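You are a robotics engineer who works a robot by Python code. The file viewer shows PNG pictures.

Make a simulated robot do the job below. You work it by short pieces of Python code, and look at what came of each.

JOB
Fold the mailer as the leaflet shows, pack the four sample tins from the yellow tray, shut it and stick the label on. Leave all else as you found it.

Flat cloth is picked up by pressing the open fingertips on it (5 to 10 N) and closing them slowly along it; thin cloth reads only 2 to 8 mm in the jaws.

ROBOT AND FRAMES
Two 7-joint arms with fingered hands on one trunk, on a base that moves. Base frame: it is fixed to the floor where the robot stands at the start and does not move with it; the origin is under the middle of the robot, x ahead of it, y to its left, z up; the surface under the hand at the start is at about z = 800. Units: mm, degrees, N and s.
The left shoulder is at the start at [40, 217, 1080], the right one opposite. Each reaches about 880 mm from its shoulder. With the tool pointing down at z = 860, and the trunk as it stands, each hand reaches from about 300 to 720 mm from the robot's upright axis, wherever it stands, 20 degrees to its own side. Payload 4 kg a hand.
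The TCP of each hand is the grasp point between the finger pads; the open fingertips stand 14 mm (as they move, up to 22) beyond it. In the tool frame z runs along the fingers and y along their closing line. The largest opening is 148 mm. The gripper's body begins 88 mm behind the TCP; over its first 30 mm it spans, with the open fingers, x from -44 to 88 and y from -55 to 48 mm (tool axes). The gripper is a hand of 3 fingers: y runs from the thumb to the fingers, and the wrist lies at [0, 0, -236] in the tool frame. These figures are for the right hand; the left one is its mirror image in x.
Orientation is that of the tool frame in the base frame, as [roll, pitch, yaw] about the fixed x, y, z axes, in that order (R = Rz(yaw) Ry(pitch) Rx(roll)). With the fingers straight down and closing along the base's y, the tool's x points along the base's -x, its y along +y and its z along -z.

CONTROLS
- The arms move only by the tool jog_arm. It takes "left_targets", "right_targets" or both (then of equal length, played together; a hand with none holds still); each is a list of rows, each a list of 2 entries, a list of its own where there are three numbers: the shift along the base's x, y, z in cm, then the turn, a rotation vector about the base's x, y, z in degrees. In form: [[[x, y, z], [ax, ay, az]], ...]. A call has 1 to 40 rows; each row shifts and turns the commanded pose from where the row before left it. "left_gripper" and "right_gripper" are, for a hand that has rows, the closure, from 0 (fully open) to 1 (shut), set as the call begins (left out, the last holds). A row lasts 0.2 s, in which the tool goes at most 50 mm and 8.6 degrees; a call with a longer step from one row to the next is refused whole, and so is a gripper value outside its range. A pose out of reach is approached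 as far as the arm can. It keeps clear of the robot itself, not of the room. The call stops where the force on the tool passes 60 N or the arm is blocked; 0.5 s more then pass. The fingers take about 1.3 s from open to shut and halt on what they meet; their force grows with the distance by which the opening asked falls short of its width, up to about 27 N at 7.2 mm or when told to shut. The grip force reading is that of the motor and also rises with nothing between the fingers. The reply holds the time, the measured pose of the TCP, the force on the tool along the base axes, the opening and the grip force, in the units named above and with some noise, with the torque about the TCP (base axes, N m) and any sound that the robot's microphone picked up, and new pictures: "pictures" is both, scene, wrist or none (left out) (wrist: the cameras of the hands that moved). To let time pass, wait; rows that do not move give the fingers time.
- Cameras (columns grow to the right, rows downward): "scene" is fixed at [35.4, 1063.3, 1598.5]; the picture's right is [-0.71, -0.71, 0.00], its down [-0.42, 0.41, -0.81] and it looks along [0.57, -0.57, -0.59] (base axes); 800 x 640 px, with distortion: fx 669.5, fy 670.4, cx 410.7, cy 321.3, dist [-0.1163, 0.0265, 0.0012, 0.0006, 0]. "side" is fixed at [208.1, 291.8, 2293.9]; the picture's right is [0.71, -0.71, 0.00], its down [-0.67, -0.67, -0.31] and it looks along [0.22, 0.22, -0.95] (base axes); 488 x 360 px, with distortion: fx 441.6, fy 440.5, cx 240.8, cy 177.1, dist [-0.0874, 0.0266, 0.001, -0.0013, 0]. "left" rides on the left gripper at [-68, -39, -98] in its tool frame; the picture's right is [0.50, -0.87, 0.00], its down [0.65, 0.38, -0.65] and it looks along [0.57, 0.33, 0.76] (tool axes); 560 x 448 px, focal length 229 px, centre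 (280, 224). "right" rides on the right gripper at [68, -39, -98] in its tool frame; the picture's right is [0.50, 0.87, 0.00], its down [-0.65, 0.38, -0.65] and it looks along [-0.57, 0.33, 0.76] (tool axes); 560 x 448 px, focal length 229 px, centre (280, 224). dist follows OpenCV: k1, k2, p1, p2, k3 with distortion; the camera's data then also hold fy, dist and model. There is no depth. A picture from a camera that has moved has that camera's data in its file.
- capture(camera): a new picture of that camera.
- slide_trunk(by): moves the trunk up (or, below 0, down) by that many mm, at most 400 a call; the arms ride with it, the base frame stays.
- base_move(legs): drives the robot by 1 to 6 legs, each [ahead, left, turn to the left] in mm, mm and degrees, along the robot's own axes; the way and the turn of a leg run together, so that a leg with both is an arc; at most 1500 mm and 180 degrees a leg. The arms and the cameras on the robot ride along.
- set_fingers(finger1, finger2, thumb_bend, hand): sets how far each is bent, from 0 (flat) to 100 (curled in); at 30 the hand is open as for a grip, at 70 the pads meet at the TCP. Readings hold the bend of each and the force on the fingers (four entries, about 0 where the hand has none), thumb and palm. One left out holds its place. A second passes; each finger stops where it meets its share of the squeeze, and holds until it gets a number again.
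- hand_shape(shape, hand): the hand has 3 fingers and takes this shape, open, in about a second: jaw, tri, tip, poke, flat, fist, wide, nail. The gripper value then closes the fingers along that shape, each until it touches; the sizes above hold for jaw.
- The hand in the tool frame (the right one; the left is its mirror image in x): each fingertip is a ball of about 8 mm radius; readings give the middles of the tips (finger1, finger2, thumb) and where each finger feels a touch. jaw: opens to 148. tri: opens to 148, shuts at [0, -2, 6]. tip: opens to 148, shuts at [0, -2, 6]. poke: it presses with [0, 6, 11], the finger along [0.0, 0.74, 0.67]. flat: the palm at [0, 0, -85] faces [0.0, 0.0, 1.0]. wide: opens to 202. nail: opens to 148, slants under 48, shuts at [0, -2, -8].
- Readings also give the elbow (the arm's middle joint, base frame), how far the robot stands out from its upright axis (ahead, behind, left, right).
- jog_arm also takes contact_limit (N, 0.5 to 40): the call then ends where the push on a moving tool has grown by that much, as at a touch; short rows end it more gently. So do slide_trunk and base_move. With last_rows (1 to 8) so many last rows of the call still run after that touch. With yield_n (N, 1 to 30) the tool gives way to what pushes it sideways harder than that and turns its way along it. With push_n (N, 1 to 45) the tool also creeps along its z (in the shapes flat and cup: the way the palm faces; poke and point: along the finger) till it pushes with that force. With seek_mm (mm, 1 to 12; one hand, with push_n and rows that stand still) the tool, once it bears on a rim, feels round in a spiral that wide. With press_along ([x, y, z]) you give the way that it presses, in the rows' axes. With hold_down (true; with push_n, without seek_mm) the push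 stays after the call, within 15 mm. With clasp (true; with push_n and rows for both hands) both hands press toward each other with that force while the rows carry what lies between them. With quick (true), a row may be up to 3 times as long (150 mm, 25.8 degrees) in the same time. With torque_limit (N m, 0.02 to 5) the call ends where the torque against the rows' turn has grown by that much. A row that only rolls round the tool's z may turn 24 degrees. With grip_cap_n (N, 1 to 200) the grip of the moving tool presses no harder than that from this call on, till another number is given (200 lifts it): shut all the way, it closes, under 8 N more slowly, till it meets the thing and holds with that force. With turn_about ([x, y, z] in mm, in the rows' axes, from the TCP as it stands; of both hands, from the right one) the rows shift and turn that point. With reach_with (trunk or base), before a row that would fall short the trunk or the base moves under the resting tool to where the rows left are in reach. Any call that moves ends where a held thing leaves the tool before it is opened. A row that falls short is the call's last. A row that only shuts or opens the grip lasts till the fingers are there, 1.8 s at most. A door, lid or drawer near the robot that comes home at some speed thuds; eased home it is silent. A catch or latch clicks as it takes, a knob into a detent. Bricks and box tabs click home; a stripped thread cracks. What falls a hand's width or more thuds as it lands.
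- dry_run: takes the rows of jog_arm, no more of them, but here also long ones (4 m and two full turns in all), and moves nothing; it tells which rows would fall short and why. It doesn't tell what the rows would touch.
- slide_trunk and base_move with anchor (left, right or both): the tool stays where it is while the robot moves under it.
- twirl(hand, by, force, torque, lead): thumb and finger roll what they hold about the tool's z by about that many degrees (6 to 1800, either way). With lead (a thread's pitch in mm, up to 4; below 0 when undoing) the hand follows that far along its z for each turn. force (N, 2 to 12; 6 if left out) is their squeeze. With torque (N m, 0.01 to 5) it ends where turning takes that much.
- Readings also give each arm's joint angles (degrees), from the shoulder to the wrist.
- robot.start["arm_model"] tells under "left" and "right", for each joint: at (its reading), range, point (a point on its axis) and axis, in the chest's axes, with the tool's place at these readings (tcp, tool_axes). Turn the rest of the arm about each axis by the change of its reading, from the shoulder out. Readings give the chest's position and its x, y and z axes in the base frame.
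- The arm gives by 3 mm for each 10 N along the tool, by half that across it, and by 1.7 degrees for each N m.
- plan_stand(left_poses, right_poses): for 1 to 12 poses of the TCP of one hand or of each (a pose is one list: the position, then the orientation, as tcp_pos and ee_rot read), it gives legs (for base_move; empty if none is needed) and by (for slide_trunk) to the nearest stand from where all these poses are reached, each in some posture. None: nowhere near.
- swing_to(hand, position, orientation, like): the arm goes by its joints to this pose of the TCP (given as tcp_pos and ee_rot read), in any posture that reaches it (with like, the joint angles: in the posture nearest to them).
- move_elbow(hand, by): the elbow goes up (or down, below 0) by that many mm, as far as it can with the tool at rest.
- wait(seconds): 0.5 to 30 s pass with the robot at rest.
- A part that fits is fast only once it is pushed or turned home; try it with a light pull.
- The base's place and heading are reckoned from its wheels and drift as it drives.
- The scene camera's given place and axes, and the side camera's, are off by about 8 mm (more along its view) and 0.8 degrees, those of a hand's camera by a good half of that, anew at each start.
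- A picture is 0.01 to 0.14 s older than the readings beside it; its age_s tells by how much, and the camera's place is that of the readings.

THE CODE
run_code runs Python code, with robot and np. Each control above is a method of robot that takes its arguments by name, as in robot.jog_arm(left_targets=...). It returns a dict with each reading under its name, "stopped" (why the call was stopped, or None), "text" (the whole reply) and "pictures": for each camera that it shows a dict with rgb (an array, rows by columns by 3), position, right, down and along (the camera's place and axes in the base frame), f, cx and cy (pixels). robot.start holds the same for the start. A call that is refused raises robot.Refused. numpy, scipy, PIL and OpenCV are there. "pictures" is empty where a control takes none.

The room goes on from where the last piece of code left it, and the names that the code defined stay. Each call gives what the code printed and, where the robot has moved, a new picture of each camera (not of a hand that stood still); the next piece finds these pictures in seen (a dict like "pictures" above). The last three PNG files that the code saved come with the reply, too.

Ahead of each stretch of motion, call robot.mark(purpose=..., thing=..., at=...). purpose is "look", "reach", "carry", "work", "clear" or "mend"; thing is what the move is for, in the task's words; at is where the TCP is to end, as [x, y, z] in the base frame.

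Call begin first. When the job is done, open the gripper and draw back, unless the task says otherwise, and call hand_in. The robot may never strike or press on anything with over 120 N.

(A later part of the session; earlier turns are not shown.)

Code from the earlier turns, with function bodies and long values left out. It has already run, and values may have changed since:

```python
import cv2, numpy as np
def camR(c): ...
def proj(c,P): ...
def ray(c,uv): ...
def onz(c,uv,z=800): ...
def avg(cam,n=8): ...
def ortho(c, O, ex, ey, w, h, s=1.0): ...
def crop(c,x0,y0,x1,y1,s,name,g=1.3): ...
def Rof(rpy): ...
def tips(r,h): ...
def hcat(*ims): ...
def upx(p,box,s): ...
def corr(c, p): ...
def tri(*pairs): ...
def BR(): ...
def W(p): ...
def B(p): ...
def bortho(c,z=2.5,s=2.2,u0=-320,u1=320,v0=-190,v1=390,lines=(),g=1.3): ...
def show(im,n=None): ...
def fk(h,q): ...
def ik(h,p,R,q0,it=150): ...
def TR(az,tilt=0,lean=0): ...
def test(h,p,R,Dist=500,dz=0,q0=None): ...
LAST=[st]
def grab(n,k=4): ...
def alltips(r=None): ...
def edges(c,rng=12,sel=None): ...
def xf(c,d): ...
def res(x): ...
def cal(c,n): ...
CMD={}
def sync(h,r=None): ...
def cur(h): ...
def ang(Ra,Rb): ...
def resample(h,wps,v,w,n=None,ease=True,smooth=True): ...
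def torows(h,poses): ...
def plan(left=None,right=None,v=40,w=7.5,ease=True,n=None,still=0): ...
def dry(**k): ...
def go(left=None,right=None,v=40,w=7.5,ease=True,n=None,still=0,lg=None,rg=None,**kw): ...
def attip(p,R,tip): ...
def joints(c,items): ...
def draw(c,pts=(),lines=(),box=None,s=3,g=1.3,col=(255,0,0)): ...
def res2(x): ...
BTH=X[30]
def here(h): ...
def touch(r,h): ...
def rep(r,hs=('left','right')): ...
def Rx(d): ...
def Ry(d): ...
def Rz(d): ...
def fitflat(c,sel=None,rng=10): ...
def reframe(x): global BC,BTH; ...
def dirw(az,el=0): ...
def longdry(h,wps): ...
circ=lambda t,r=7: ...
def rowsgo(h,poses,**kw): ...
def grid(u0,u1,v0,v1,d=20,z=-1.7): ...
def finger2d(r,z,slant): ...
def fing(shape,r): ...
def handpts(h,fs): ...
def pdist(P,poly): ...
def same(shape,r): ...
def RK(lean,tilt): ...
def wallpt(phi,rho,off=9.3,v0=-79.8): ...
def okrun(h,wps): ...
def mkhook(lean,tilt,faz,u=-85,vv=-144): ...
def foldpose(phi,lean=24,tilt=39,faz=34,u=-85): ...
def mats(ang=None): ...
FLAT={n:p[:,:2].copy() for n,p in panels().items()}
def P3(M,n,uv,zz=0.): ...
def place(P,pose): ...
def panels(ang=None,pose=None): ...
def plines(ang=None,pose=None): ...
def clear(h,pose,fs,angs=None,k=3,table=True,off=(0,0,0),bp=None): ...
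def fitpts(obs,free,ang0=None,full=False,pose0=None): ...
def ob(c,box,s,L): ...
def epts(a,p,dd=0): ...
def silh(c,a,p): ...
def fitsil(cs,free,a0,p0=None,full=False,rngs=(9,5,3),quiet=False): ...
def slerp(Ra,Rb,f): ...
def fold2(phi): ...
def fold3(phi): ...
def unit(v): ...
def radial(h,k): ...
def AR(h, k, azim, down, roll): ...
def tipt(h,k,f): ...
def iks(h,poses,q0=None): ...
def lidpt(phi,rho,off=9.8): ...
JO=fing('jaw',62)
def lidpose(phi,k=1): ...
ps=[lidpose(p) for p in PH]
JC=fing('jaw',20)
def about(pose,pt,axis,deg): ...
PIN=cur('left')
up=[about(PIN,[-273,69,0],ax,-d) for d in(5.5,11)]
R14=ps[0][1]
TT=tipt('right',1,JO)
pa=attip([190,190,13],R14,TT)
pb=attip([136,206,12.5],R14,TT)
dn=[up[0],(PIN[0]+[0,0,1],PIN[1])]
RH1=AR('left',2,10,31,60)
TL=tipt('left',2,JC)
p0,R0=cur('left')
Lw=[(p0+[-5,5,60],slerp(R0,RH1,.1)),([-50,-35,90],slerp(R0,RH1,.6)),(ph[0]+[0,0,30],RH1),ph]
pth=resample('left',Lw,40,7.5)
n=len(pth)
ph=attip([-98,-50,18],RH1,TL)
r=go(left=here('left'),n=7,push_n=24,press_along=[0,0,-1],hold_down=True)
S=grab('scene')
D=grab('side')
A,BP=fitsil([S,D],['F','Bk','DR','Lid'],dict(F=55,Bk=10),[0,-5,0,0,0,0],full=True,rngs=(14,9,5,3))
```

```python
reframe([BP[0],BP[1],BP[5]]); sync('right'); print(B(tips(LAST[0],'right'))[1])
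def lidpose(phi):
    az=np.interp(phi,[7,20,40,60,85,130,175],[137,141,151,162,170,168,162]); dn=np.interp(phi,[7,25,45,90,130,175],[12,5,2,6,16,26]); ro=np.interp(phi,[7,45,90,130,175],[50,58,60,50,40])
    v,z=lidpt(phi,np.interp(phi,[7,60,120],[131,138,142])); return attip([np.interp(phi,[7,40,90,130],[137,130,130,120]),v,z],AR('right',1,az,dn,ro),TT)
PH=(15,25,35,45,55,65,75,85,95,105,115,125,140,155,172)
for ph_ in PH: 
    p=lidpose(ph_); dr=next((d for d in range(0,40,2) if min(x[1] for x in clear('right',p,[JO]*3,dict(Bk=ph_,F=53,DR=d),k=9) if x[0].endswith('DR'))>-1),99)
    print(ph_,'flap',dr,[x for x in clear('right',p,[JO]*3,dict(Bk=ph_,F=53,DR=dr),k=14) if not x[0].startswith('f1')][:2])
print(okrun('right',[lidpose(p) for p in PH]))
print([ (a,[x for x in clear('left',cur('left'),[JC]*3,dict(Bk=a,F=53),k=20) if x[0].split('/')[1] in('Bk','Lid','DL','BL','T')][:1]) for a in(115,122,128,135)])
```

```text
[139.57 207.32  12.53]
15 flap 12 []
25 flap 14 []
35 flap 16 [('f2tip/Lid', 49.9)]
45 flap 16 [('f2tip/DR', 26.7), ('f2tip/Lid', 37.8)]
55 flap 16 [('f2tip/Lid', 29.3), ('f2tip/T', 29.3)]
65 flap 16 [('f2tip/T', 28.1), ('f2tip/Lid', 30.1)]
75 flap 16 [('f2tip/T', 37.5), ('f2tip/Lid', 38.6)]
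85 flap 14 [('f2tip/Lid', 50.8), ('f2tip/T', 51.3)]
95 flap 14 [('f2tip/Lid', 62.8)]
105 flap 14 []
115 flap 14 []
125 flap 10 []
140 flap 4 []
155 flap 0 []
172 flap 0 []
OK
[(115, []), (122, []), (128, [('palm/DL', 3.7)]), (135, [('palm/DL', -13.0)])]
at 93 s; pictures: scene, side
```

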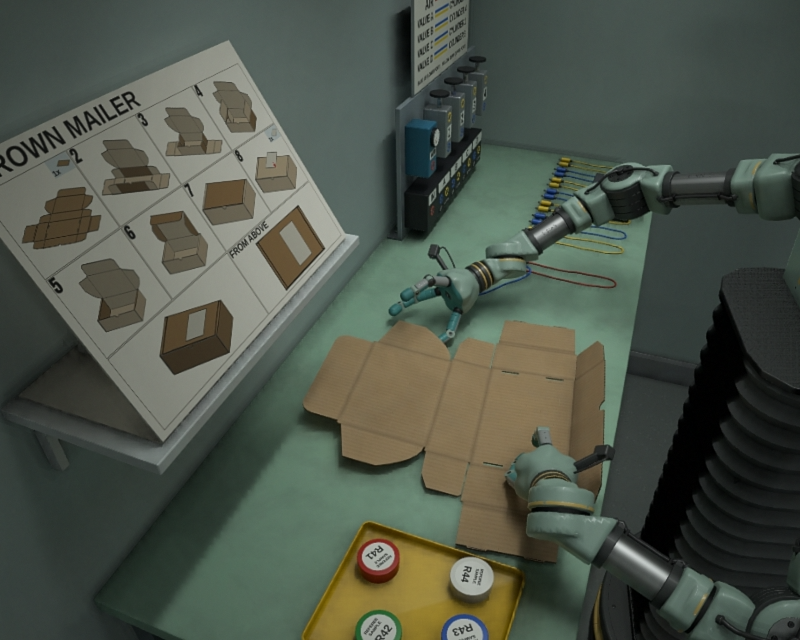

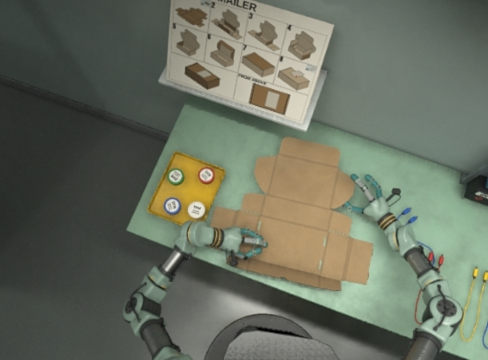

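```python
robot.mark(purpose='work',thing='raise the mailer back wall and lid',at=W(lidpose(172)[0]).tolist())
r=go(right=[lidpose(p) for p in(15,25,35,45,50)],v=18,w=5,still=2); print(r['left_mean force'])
S=grab('scene'); D=grab('side')
A,BP=fitsil([S,D],['Bk','DR','Lid'],dict(F=53,Bk=44,DR=18,Lid=5),None,full=True,rngs=(18,12,7,3))
show(draw(S,alltips(),plines(A,BP),box=(320,220,680,570),s=2.8))
```

```text
t 95.0 stopped None []
  right tcp [154.7 217.6 132.9] F [ 1.    1.13 -3.03] mean w 108.3 jaw ff [0.1, 3.2, 0.0, 0.0, 0.0, 0.1] 
     tips [[172.1, 268.6, 103.6], [129.6, 170.1, 99.7], [146.2, 219.2, 194.2]] q [75, 36, -108, 50, -135, -60, 69] el [ 424. -122.  272.] touch [(1, [143.0, 151.8, 100.5], [13.4, -18.3, 0.9])]
[-1.9, 0.5, 24.84]
n [197, 212] med 0.18 pose [-0.4  0.7  3.7  0.2 -1.8  0.3] {'F': 53.0, 'Bk': 42.8, 'DR': 24.9, 'Lid': 3.1}
at 95 s; pictures: scene, right, side, p27.png
```

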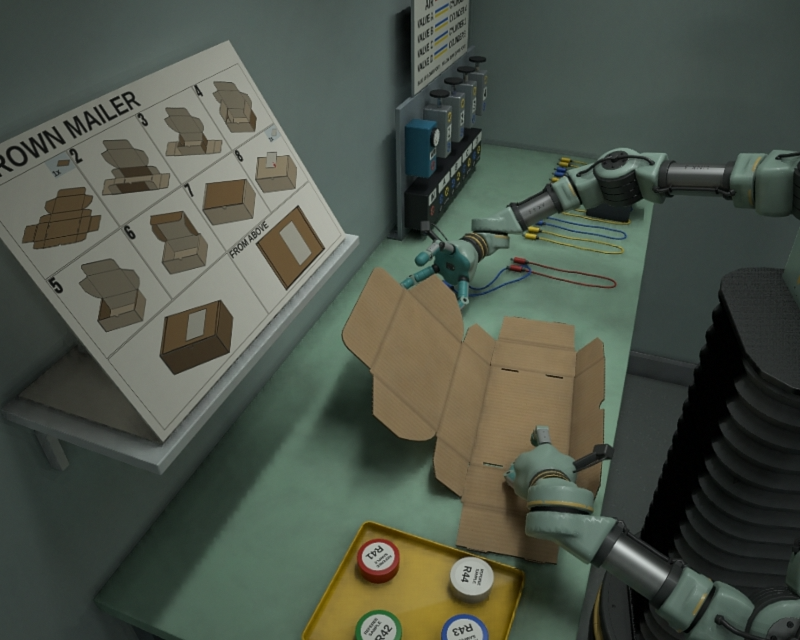

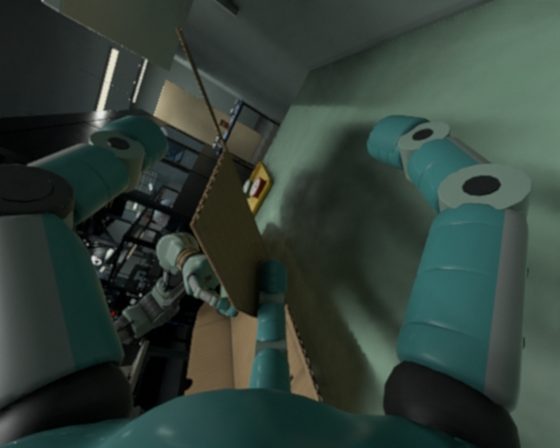

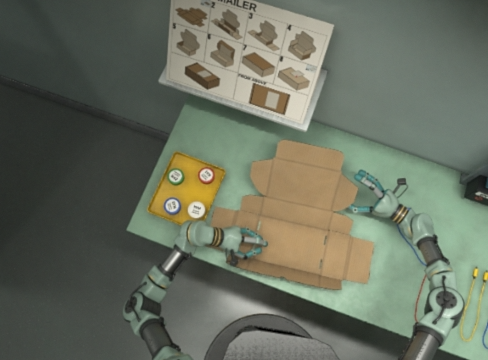

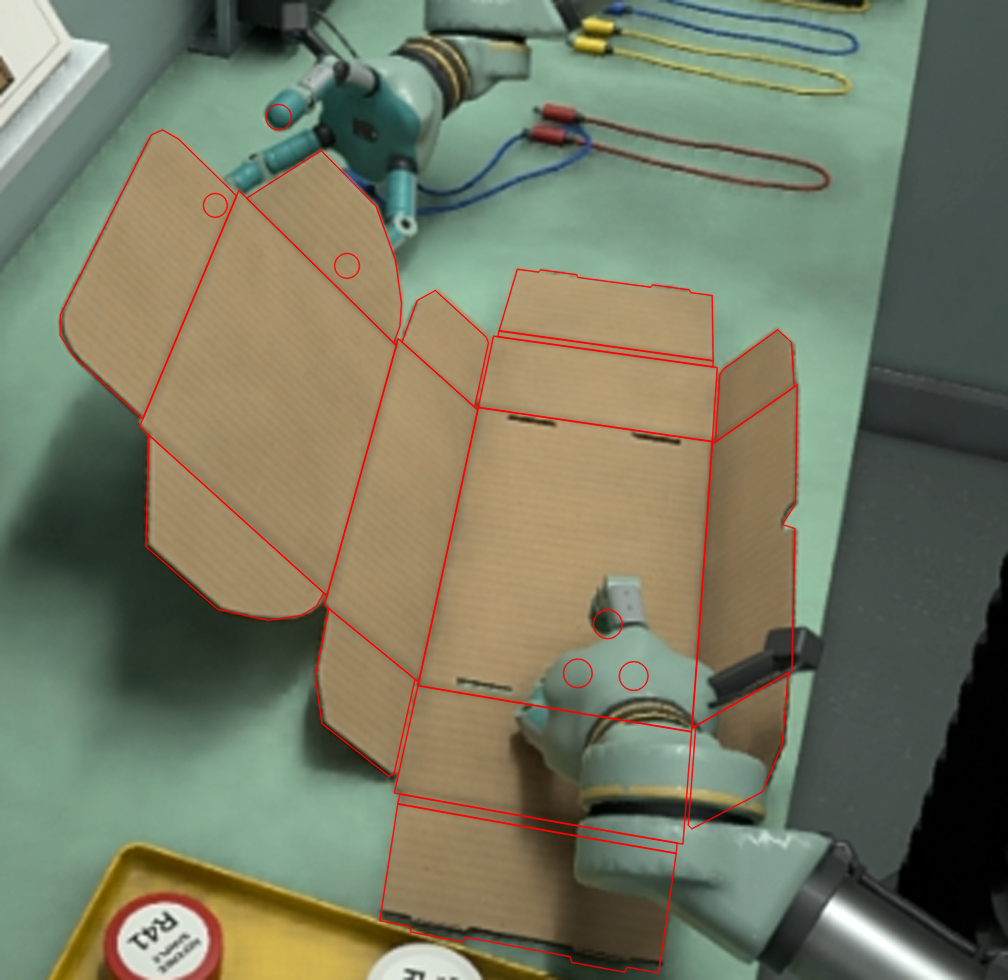

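```python
def lidpose(phi):
    az=np.interp(phi,[50,60,85,130,175],[156.5,163,173,171,164]); dn=np.interp(phi,[50,90,130,175],[2.4,6,16,26]); ro=np.interp(phi,[50,90,130,175],[58,60,50,40])
    v,z=lidpt(phi,np.interp(phi,[50,60,120],[137,138,142])); return attip([np.interp(phi,[50,75,110],[130,124,112]),v,z],AR('right',1,az,dn,ro),TT)
PH=(60,70,80,90,100,110,120,130)
for ph_ in PH+(145,160,172): print(ph_,[x for x in clear('right',lidpose(ph_),[JO]*3,dict(Bk=ph_-3,F=53,DR=15,Lid=3),k=14) if not x[0].startswith('f1') or x[0].split('/')[1] not in('DR','Lid')][:2],end='; ')
print(okrun('right',[lidpose(p) for p in PH+(145,160,172)]))
r=go(right=[lidpose(p) for p in PH],v=24,w=5,still=2); print(r['left_mean force'],touch(r,'left'))
S=grab('scene'); D=grab('side')
A,BP=fitsil([S,D],['Bk','DR','Lid'],dict(F=53,Bk=124,DR=15,Lid=4),None,full=True,rngs=(18,12,7,3))
show(draw(S,alltips(),plines(A,BP),box=(400,180,700,570),s=2.6))
```

```text
60 [('f2tip/T', 23.0), ('f2tip/Lid', 25.4)]; 70 [('f2tip/T', 24.5), ('f2tip/Lid', 27.7)]; 80 [('f2tip/T', 36.0), ('f2tip/Lid', 37.7)]; 90 [('f2tip/Lid', 51.5), ('f2tip/T', 51.5)]; 100 [('f1tip/Bk', 56.2), ('f1d/Bk', 58.9)]; 110 [('f1tip/Bk', 56.8), ('f1d/Bk', 60.1)]; 120 [('f1tip/Bk', 57.5), ('f1tip/BRr', 61.2)]; 130 [('f1tip/Bk', 57.5), ('f1tip/BRr', 61.2)]; 145 [('f1tip/Bk', 57.5), ('f1tip/BRr', 61.2)]; 160 [('f1p/FR', 36.2), ('f1m/FR', 37.2)]; 172 [('f1p/FR', 12.2), ('f1m/FR', 13.2)]; OK
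t 99.1 stopped None []
  right tcp [115.1  42.8 152.3] F [0.01 0.83 0.66] mean w 107.8 jaw ff [0.1, 0.9, 0.0, 0.0, 0.0, 0.0] 
     tips [[124.6, 99.2, 130.3], [112.5, -4.1, 112.3], [91.2, 35.9, 209.0]] q [94, 51, -124, 98, -151, -34, 55] el [ 508. -165.  364.] touch [(1, [130.9, -20.2, 107.0], [18.4, -16.1, -5.3])]
[-2.05, 0.18, 24.72] [(1, [-99.7, -6.3, 1.7], [1.4, 3.3, -7.0]), (2, [-90.5, -40.8, 0.3], [5.2, 1.4, -8.5])]
n [179, 156] med 0.34 pose [ 0.1 -0.4  2.1 -0.9  0.1  0. ] {'F': 53.0, 'Bk': 128.2, 'DR': 13.0, 'Lid': 6.1}
at 99 s; pictures: scene, right, side, p28.png
```

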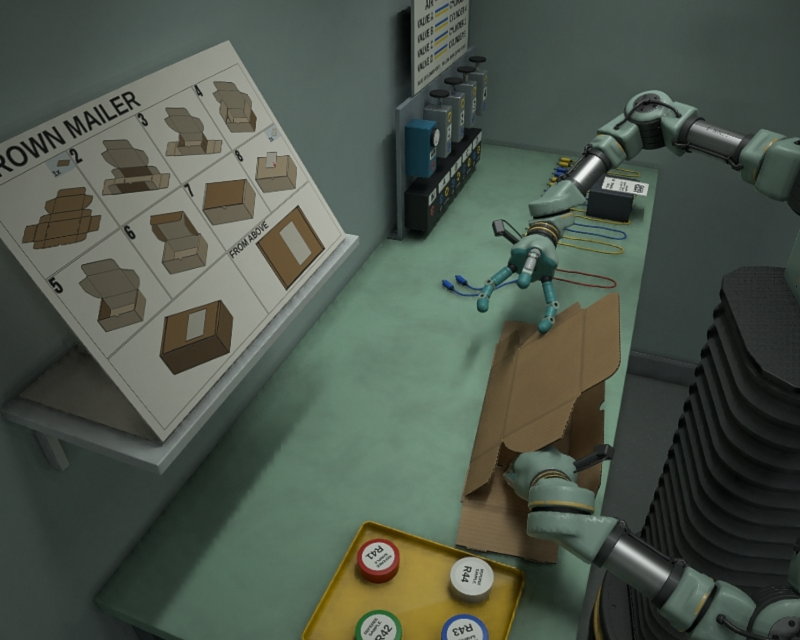

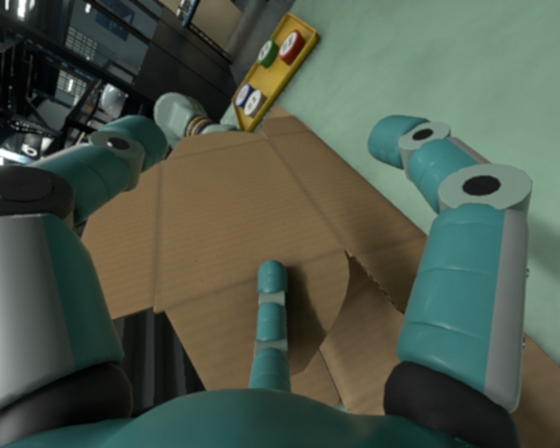

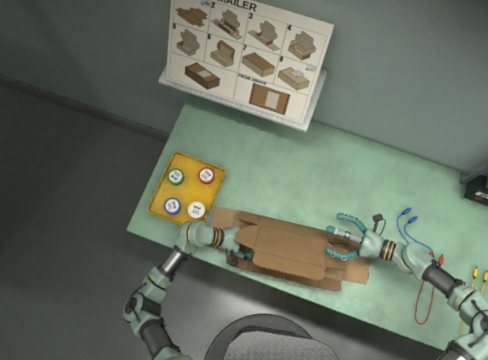

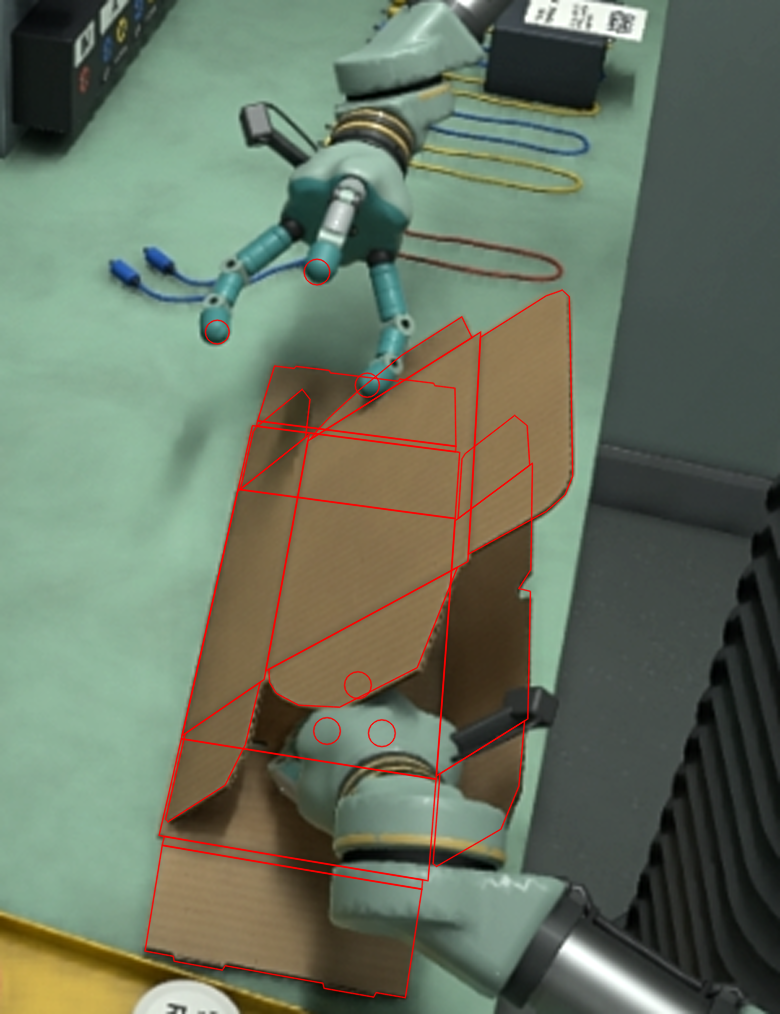

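```python
labpic=avg('scene',12)
sync('left'); p0,R0=cur('left')
Lw=[(p0+[0,0,9],R0),(p0+[-70,-5,18],R0),(p0+[-135,-15,45],R0)]
robot.mark(purpose='clear',thing='mailer floor',at=W(Lw[-1][0]).tolist())
r=go(left=Lw,v=30)
robot.mark(purpose='work',thing='crease the mailer back wall flat',at=W(lidpose(174)[0]).tolist())
r=go(right=[lidpose(p) for p in(140,150,160,168)],v=20,w=5,still=2)
S=grab('scene'); D=grab('side')
A,BP=fitsil([S,D],['Bk','DR','Lid','F'],dict(F=30,Bk=167,DR=5,Lid=0),None,full=False,rngs=(12,7,3))
show(draw(S,alltips(),plines(A,BP),box=(420,250,720,580),s=3))
```

```text
t 101.0 stopped None []
  left tcp [-233.7  -40.    53.9] F [-0.07 -0.31  0.4 ]  w 23.2 jaw ff [0.1, 0.0, 0.0, 0.1, 0.0, 0.0] 
     tips [[-219.0, -37.1, 67.6], [-237.1, -22.1, 41.4], [-230.1, -57.7, 42.2]] q [31, 52, -30, 87, -93, 89, 138] el [-459. -357.  172.] touch None
t 103.4 stopped None []
  right tcp [109.8 -15.   83.7] F [ 0.18  0.3  -0.3 ] mean w 109.1 jaw ff [0.0, 0.0, 0.0, 0.0, 0.6, 0.0] 
     tips [[125.5, 42.5, 69.4], [112.9, -58.6, 38.9], [75.9, -25.5, 134.5]] q [87, 55, -123, 114, -146, -9, 22] el [ 522. -182.  338.] touch [(2, [71.1, -32.0, 139.9], [-4.8, -6.5, 5.4])]
n [46, 41] med 1.36 pose [-16.1  -0.7   0.    0.    0.    3.8] {'F': 21.6, 'Bk': 160.2, 'DR': -61.4, 'Lid': 14.7}
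at 103 s; pictures: scene, right, left, side, p29.png
```

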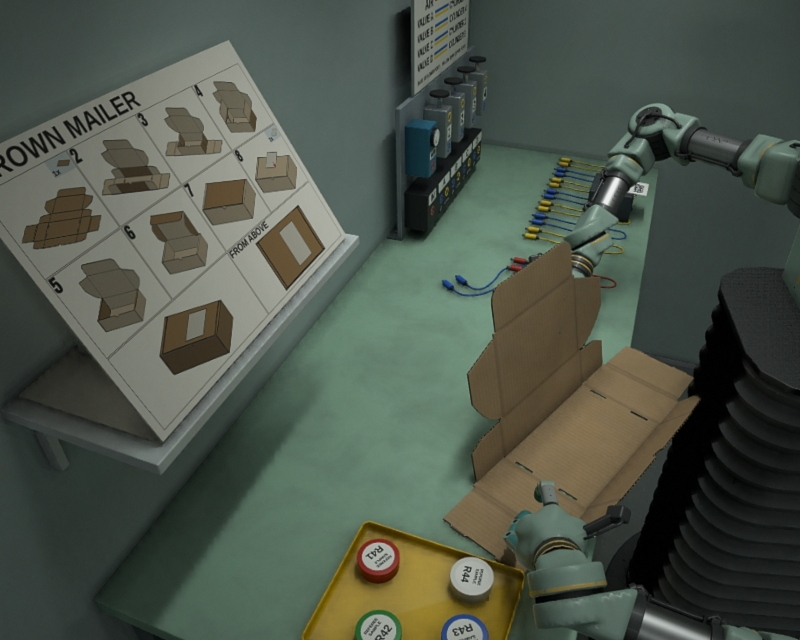

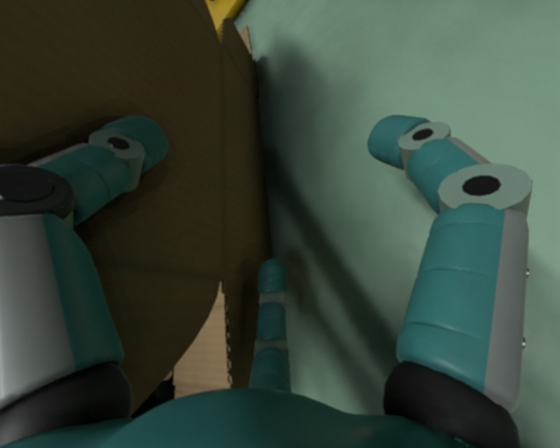

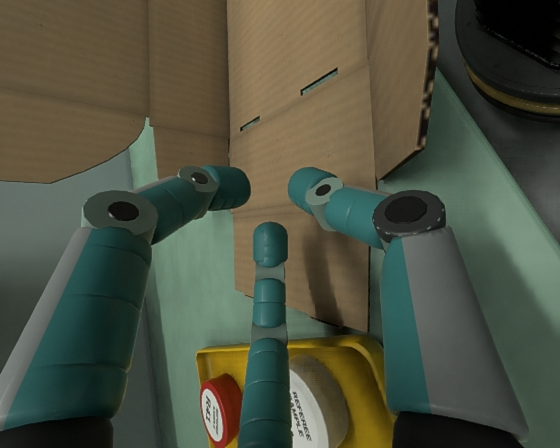

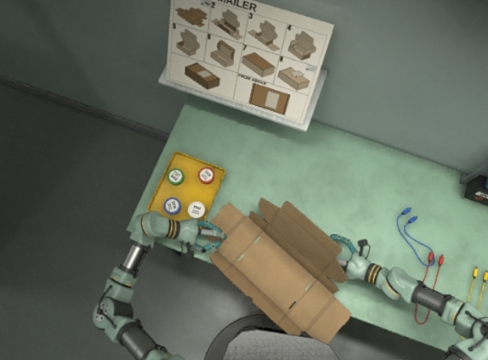

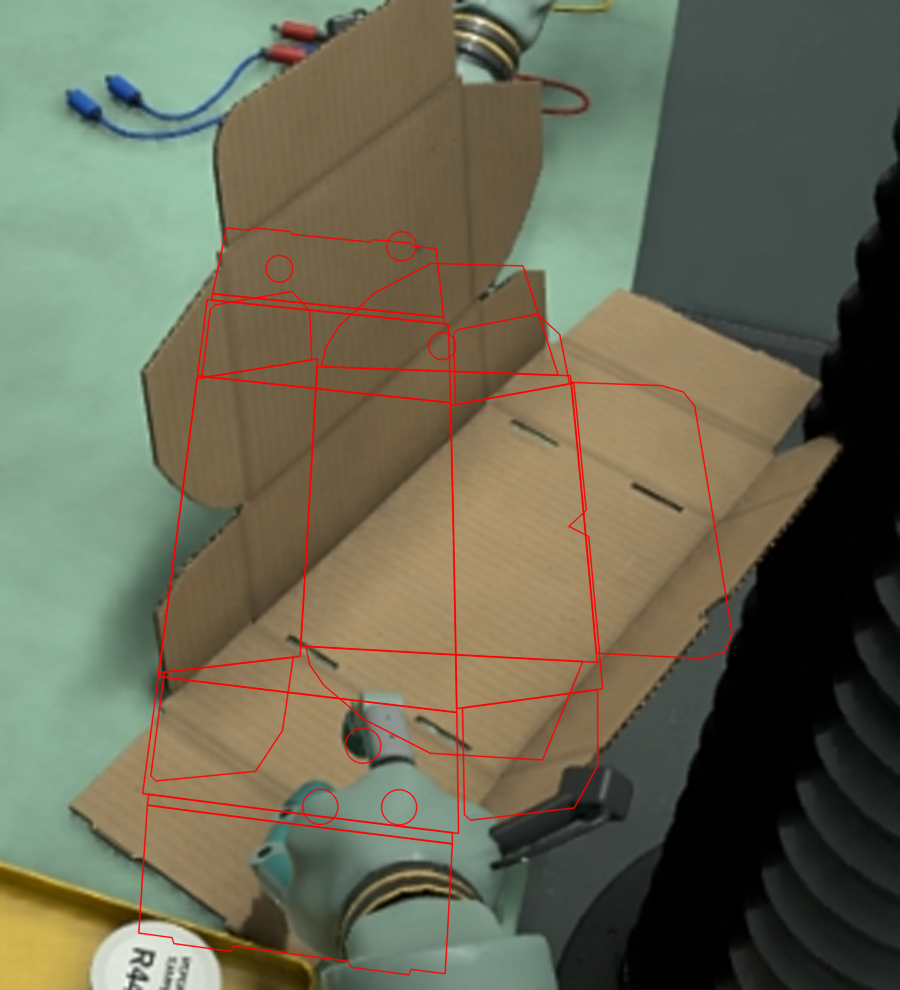

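```python
o=ob(S,(420,250),3,[('floor',(-113.7,40),(312,652)),('floor',(-113.7,-40),(443,733)),('floor',(113.7,40),(534,433)),('floor',(113.7,-40),(657,497)),('IL',(-273,69.3),(71,807)),('IR',(273,69.3),(622,290)),('IR',(273,-69.3),(820,383)),
('DL',(-173.5,267.5),(143,372)),('DL',(-173.5,215),(154,462)),('Lid',(-110,151),(242,508)),('Lid',(110,151),(482,298)),('Lid',(110,297),(458,74)),('Lid',(-110,297),(218,250)),('DR',(173.5,267.5),(541,83)),('FR',(187.5,-131.5),(838,437)),('F',(0,-139.5),(702,617))])
A,BP=fitpts(o,['F','Bk','DR','Lid'],dict(F=53,Bk=75),full=False,pose0=[-20,-80,0,0,0,-30])
A,BP=fitsil([S,D],['Bk','DR','Lid','F'],A,BP,full=True,rngs=(7,5,3))
TE=np.array([onz(S,np.array([uv],float),800.3)[0] for uv in[(587,600),(640,290)]]); print(B(TE))
def tedge(p):  # distance inside the table's front edge
    a,b=B(TE)[:,:2]; d=unit(b-a); return (np.asarray(p)[...,:2]-a)@np.array([-d[1],d[0]])
def cg(a,p):
    P=panels(a,p); m=0;c=0
    for n,q in FLAT.items():
        ar=abs(cv2.contourArea(q.astype(np.float32))); M=cv2.moments(q.astype(np.float32)); cc=[M['m10']/M['m00'],M['m01']/M['m00']]; c=c+ar*place(P3(mats(a),n,cc),p)[0]; m+=ar
    return c/m
print('cg',cg(A,BP),tedge(cg(A,BP))); print(tedge(panels(A,BP)['floor']),panels(A,BP)['floor'],tedge(panels(A,BP)['OL']))
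print(B(LAST[0]['chest position']))
show(hcat(draw(D,alltips(),plines(A,BP)+[TE],box=(140,170,400,360),s=4.2),draw(S,alltips(),plines(A,BP),box=(420,230,720,580),s=2.3)))
```

```text
rms 0.95 pose [-28.1 -98.9   0.    0.    0.  -29.2] {'F': 50.3, 'Bk': 78.0, 'DR': 11.7, 'Lid': -0.8}
n [201, 197] med 0.34 pose [-28.6 -99.5   2.7  -0.9   0.2 -29.3] {'F': 50.2, 'Bk': 78.2, 'DR': 8.8, 'Lid': 0.7}
[[-318.33 -115.84   -1.72]
 [ 458.33 -206.29   -1.72]]
cg [-12.53 -70.84  63.21] 80.0741048281622
[ 25.51 -66.95  74.02 166.49] [[-170.71 -107.34    3.91]
 [  38.79 -224.83    3.82]
 [ 113.5   -91.61    1.47]
 [ -96.     25.88    1.57]] [ 25.51  54.53 195.5  166.49]
[  48.25 -491.61  362.38]
at 103 s; pictures: p30.png
```

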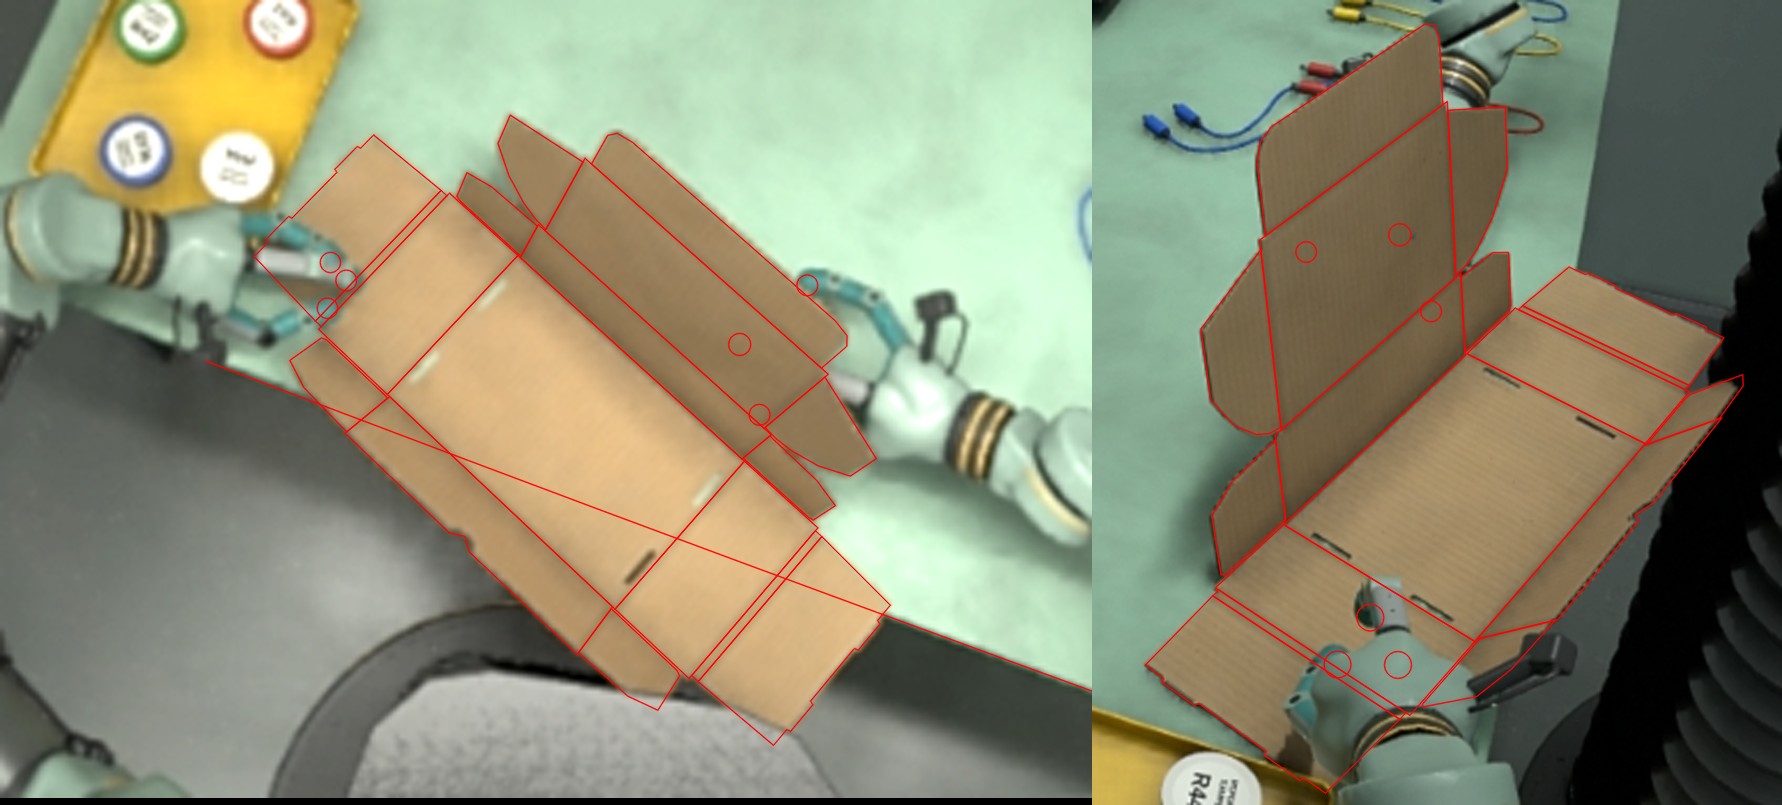

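```python
TARGET=(W([24,28,0]),BTH+2.0)
reframe([BP[0],BP[1],BP[5]]); sync('left'); sync('right'); A0=dict(F=50,Bk=78,DR=9)
tg=B(TARGET[0]); dth=TARGET[1]-BTH; print(tg,dth,cur('left')[0],cur('right')[0])
JW=fing('jaw',77); RD=TR(330,0,0); pd=(np.array([-66,17,22.]),RD)
p0,R0=cur('left')
Lw=[(p0+[25,0,45],slerp(R0,RD,.35)),([-100,12,95],slerp(R0,RD,.9)),([-66,17,60],RD),pd]
pth=resample('left',Lw,40,7.5); print(len(pth),okrun('left',Lw))
for i,p in enumerate(pth):
    rr=min(77,20+74*(i+1)*0.2/1.3); print(i,round(rr),clear('left',p,same('jaw',rr),A0,k=2),end=' ')
tp_=pd[0]+np.array([tipt('left',k,JW) for k in range(3)])@RD.T; print(); print(tp_,tedge(tp_))
TRAY=np.array([onz(S,np.array([uv],float),808)[0] for uv in[(524,571),(368,522)]]); print('tray',B(TRAY))
def dragpose(f):  # blank pose (in this frame) at fraction f
    g=f; th=dth*f; c=np.array([-66,17,0.]); cE=tg*[1,1,0]+Rz(dth)@c; cc=c+(cE-c)*g
    return cc-Rz(th)@c,Rz(th)
a,b=B(TRAY)[:,:2]; d=unit(b-a)
for f in np.linspace(0,1,6):
    t,R=dragpose(f); q=(np.array([[-277,-54,0],[-274,-69,0],[-277,54,0],[-274,69,0]])@R.T+t)[:,:2]; print(round(f,1),((q-a)@[d[1],-d[0]]).round(),((q-a)@d).round())
```

```text
[-16.46 136.92   0.  ] 31.282688125637627 [-207.99  -48.51   53.68] [ 79.44 141.38  83.68]
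24 OK
0 31 [('f2m/FL', 8.8), ('f2d/FL', 9.8)] 1 43 [('f2m/FL', 4.3), ('f2d/FL', 4.9)] 2 54 [('f2tip/FL', -1.7), ('f2d/FL', 0.2)] 3 66 [('f2tip/FL', -9.8), ('f2d/FL', 0.4)] 4 77 [('f2tip/FL', -0.7), ('f2d/FL', 5.4)] 5 77 [('f2tip/FL', 0.7), ('f2d/FL', 10.1)] 6 77 [('f2tip/FL', 5.6), ('f2d/FL', 16.5)] 7 77 [('f2tip/FL', 12.4), ('f2d/FL', 24.1)] 8 77 [('f2tip/FL', 19.2), ('f2d/FL', 30.8)] 9 77 [('f2tip/FL', 24.9), ('f2d/FL', 36.0)] 10 77 [('f2tip/FL', 32.2), ('f2tip/IL', 42.6)] 11 77 [('f1tip/DL', 38.7), ('f2tip/FL', 40.9)] 12 77 [('f1tip/DL', 33.7), ('f1d/DL', 38.2)] 13 77 [('f1tip/DL', 30.2), ('f1tip/Lid', 30.6)] 14 77 [('f1tip/Lid', 27.4), ('f1tip/DL', 28.7)] 15 77 [('f1tip/Lid', 25.3), ('f1d/Lid', 29.1)] 16 77 [('f1tip/Lid', 23.9), ('f1d/Lid', 27.6)] 17 77 [('f1tip/Lid', 23.0), ('f1tip/Bk', 26.7)] 18 77 [('f1tip/Lid', 22.6), ('f1tip/Bk', 25.1)] 19 77 [('f1tip/Bk', 22.0), ('f1tip/Lid', 22.8)] 20 77 [('f1tip/Bk', 21.7), ('f2tip/BL', 22.8)] 21 77 [('f1tip/Bk', 17.8), ('f2tip/BL', 17.8)] 22 77 [('f0tip/floor', 11.8), ('f1tip/floor', 11.8)] 23 77 [('f0tip/floor', 6.0), ('f1tip/floor', 6.0)] 
[[ -66.    -60.     16.  ]
 [   0.68   55.5    16.  ]
 [-132.68   55.5    16.  ]] [ 19.8  100.73 152.07]
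tray [[-268.72  -70.27    5.98]
 [-354.13  142.62    5.98]]
0.0 [-2. -4. 39. 47.] [ 18.   3. 118. 131.]
0.2 [ 3.  2. 32. 39.] [ 14.  -2. 118. 131.]
0.4 [10. 11. 28. 33.] [  9.  -6. 116. 130.]
0.6 [20. 22. 26. 29.] [  5. -10. 113. 128.]
0.8 [32. 36. 26. 28.] [  2. -13. 110. 125.]
1.0 [47. 52. 29. 30.] [ -0. -15. 106. 122.]
at 103 s; pictures: scene, side
```

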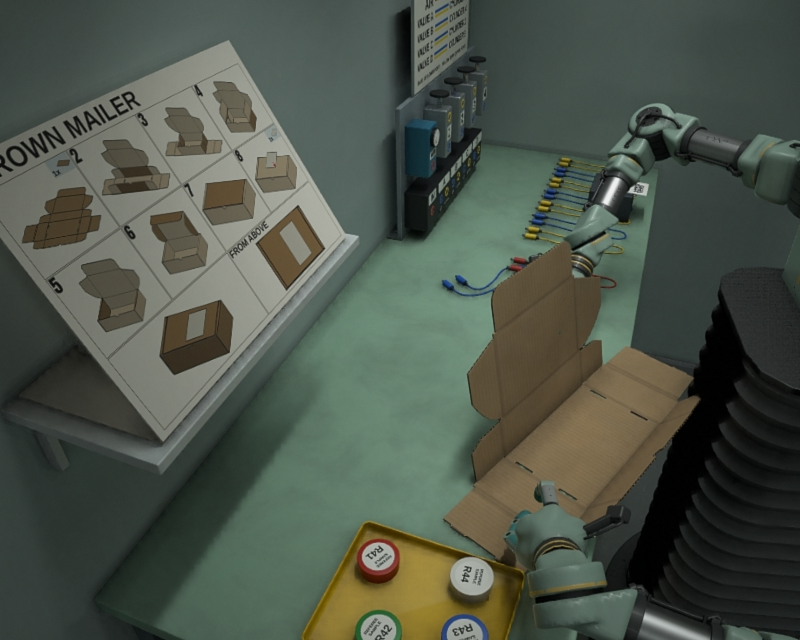

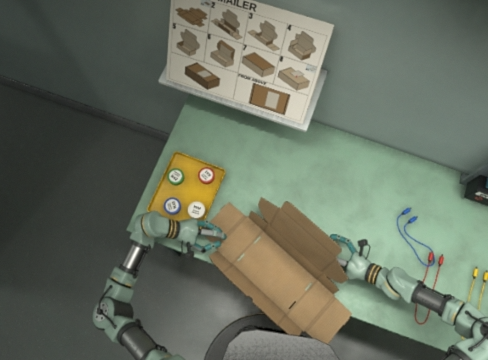

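```python
def chk(h,wps,shape,r0,r1,ang_,v=40,w=7.5,bp=None,n=None,ease=True):
    pth=resample(h,wps,v,w,n,ease); out=[]
    for i,p in enumerate(pth):
        d=74*(i+1)*0.2/1.3; rr=r0+np.clip(r1-r0,-d,d); c=clear(h,p,same(shape,rr),ang_,k=1,bp=bp)[0]; out.append((c[1],i,c[0]))
    print(h,len(pth),'rows; tightest',sorted(out)[:4])
Lw=[(p0+[5,28,50],R0),([-150,0,115],slerp(R0,RD,.45)),([-85,15,85],slerp(R0,RD,.9)),([-66,17,45],RD),(np.array([-66,17,20.]),RD)]
chk('left',Lw,'jaw',20,77,A0); print(okrun('left',Lw))
robot.mark(purpose='mend',thing='slide the mailer back onto the table',at=W(Lw[-1][0]).tolist())
r=go(left=Lw,lg=0.07)
r=go(left=here('left'),n=5,push_n=9,press_along=[0,0,-1])
S=grab('scene'); D=grab('side')
A,BP=fitsil([S,D],['Bk','DR','Lid','F'],A0,None,full=False,rngs=(7,5,3))
```

```text
left 26 rows; tightest [(4.0, 25, 'f0tip/floor'), (8.6, 15, 'f1tip/Lid'), (8.7, 14, 'f1tip/DL'), (9.1, 16, 'f1tip/Lid')]
OK
t 109.6 stopped None []
  left tcp [-63.6  15.7  19.6] F [-0.41 -0.28  0.2 ]  w 137.0 jaw ff [0.0, 0.0, 0.1, 0.1, 0.0, 0.0] 
     tips [[-63.4, -60.8, 14.3], [2.2, 53.4, 13.3], [-129.9, 54.5, 13.6]] q [74, 27, -88, 106, -140, 108, 70] el [-239. -208.  275.] touch None
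t 110.8 stopped None []
  left tcp [-63.   16.2  12.6] F [-0.53 -0.46  4.88] mean w 137.2 jaw ff [2.7, 4.4, 0.0, 0.0, 3.9, 0.0] 
     tips [[-63.9, -60.6, 6.2], [2.8, 53.8, 6.5], [-129.2, 55.1, 6.9]] q [73, 27, -88, 106, -140, 107, 70] el [-239. -207.  270.] touch [(0, [-63.6, -66.1, -0.5], [0.3, -5.5, -6.7]), (1, [7.5, 57.3, -0.9], [4.7, 3.5, -7.4]), (2, [-132.6, 57.2, -0.4], [-3.4, 2.1, -7.3])]
n [182, 200] med 0.4 pose [1.2 0.6 0.  0.  0.  0.2] {'F': 50.5, 'Bk': 77.6, 'DR': 9.3, 'Lid': 0.6}
at 111 s; pictures: scene, left, side
```

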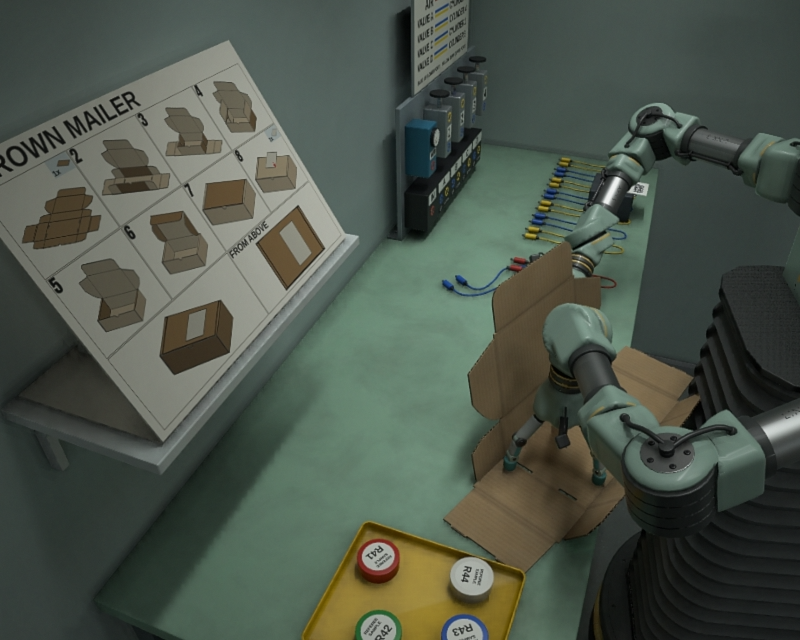

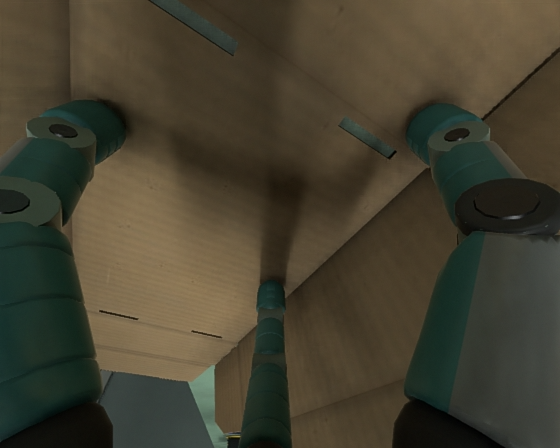

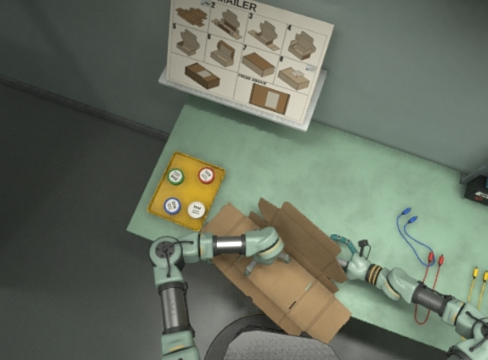

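```python
def lidpose(phi):
    az=np.interp(phi,[45,60,85,130,175],[146,153,168,171,164]); dn=np.interp(phi,[50,90,130,175],[4,6,16,26]); ro=np.interp(phi,[50,90,130,175],[58,60,50,40])
    v,z=lidpt(phi,np.interp(phi,[50,60,120],[134,135,140])); return attip([np.interp(phi,[50,75,110],[124,118,108]),v,z],AR('right',1,az,dn,ro),TT)
pl,Rl=cur('left'); pr,Rr_=cur('right'); pe,Re=lidpose(56)
Lw=[];Rw=[]
fs=np.linspace(0,1,13)[1:]; fs=fs*fs*(3-2*fs)
for f in fs:
    t,R=dragpose(f); t=t+[8*np.sin(np.pi*f),0,0]
    Lw.append((R@pl+t,R@Rl)); g=min(1,f*1.15); rel=(pr+(pe-pr)*g+np.array([10,12,0])*np.sin(np.pi*g),slerp(Rr_,Re,g)); Rw.append((R@rel[0]+t,R@rel[1]))
    lid=next((a for a in range(80,40,-2) if min(x[1] for x in clear('right',rel,[JO]*3,dict(Bk=a,F=50,DR=9),k=3,table=False))<0),None); print(round(f,2),lid,clear('right',rel,[JO]*3,dict(Bk=lid or 50,F=50,DR=9),k=2))
def rows2(Lp,Rp,**kw):
    a,e1=torows('left',Lp); b,e2=torows('right',Rp); r=robot.jog_arm(left_targets=a,right_targets=b,**kw); CMD['left'],CMD['right']=e1,e2
    if r['stopped']: sync('left',r); sync('right',r)
    return rep(r)
a,_=torows('left',Lw); b,_=torows('right',Rw); print(np.linalg.norm(np.array(b),axis=2).max(0),np.linalg.norm(np.array(a),axis=2).max(0))
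print(robot.dry_run(left_targets=a,right_targets=b)['text'][:300])
```

```text
0.02 76 [('f2p/Lid', -3.3), ('f2m/Lid', -2.3)]
0.07 74 [('f2p/Lid', -4.1), ('f2p/DR', -4.1)]
0.16 72 [('f2p/DR', -1.4), ('f2m/Lid', -0.7)]
0.26 68 [('f2p/DR', -4.6), ('f2m/DR', -3.6)]
0.38 66 [('f2p/DR', -2.3), ('f2m/DR', -1.3)]
0.5 62 [('f2m/DR', -3.9), ('f2d/DR', -2.5)]
0.62 58 [('f2tip/DR', -4.2), ('f1m/DR', 0.5)]
0.74 60 [('f1m/DR', -1.5), ('f1p/DR', 2.7)]
0.84 64 [('f1p/DR', -0.9), ('f1m/DR', 0.1)]
0.93 64 [('f1p/DR', -2.6), ('f1m/DR', -1.6)]
0.98 64 [('f1p/DR', -2.6), ('f1m/DR', -1.6)]
1.0 64 [('f1p/DR', -2.6), ('f1m/DR', -1.6)]
[3.51 4.7 ] [1.29 3.87]
every row is in reach
left fingertips at the last pose, as now bent (base frame): [[419.0, 374.0, 806.0], [552.0, 383.0, 806.0], [479.0, 494.0, 806.0]]
right fingertips at the last pose, as now bent (base frame): [[813.0, 352.0, 910.0], [707.0, 342.0, 907.0], [757.0, 353.0, 1001.0]]
at 111 s; pictures: scene, side
```

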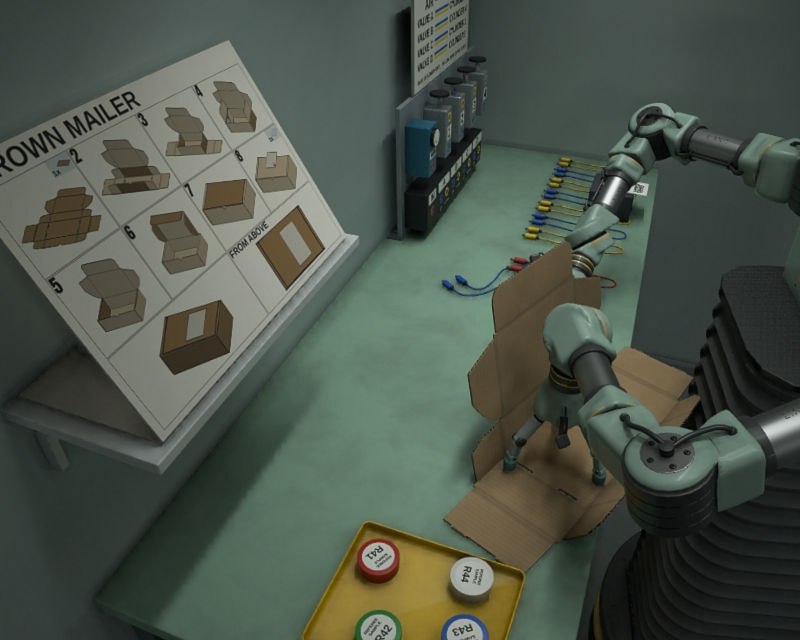

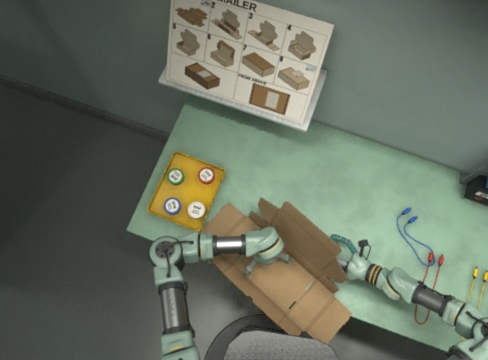

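```python
pe,Re=lidpose(47); Lw=[];Rw=[]
for f in fs:
    t,R=dragpose(f); t=t+[8*np.sin(np.pi*f),0,0]
    Lw.append((R@pl+t,R@Rl)); g=min(1,f*1.1); rel=(pr+(pe-pr)*g+np.array([8,8,0])*np.sin(np.pi*g),slerp(Rr_,Re,g)); Rw.append((R@rel[0]+t,R@rel[1]))
a,_=torows('left',Lw); b,_=torows('right',Rw); t=robot.dry_run(left_targets=a,right_targets=b)['text']; print(t[:200])
if 'every row' in t:
    r=rows2(Lw,Rw)
    S=grab('scene'); D=grab('side')
    A,BP=fitsil([S,D],['Bk','DR','Lid','F'],dict(F=50,Bk=55,DR=9),[tg[0],tg[1],0,0,0,dth],full=False,rngs=(18,12,7,3))
    show(draw(S,alltips(),plines(A,BP),box=(320,220,680,580),s=2.6))
```

```text
every row is in reach
left fingertips at the last pose, as now bent (base frame): [[419.0, 374.0, 806.0], [552.0, 383.0, 806.0], [479.0, 494.0, 806.0]]
right fingertips at the last pose, as now bent (
t 114.6 stopped None []
  left tcp [-77.2 117.4  15. ] F [ 1.85 -3.39 10.7 ]  w 134.4 jaw ff [1.6, 7.4, 0.0, 0.0, 3.0, 0.1] 
     tips [[-38.7, 53.5, 9.1], [-39.2, 179.3, 9.5], [-152.1, 116.5, 8.1]] q [73, 14, -83, 78, -142, 108, 84] el [-184. -146.  263.] touch [(0, [-38.2, 48.6, 2.0], [0.5, -4.9, -7.1]), (1, [-39.1, 186.1, 1.5], [0.2, 6.8, -8.1]), (2, [-156.5, 115.6, 1.8], [-4.4, -0.9, -6.3])]
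  right tcp [  3.8 402.4 121.7] F [-1.22 -0.34  0.3 ]  w 109.0 jaw ff [0.0, 0.1, 0.0, 0.1, 0.0, 0.0] 
     tips [[2.0, 456.4, 92.7], [-1.9, 350.3, 87.6], [-6.3, 400.4, 182.8]] q [76, 34, -114, 47, -125, -56, 62] el [395. 201. 276.] touch None
n [178, 214] med 0.25 pose [ -7.8 118.8   0.    0.    0.   28.5] {'F': 52.2, 'Bk': 55.0, 'DR': 12.6, 'Lid': 1.3}
at 115 s; pictures: scene, right, left, side, p31.png
```

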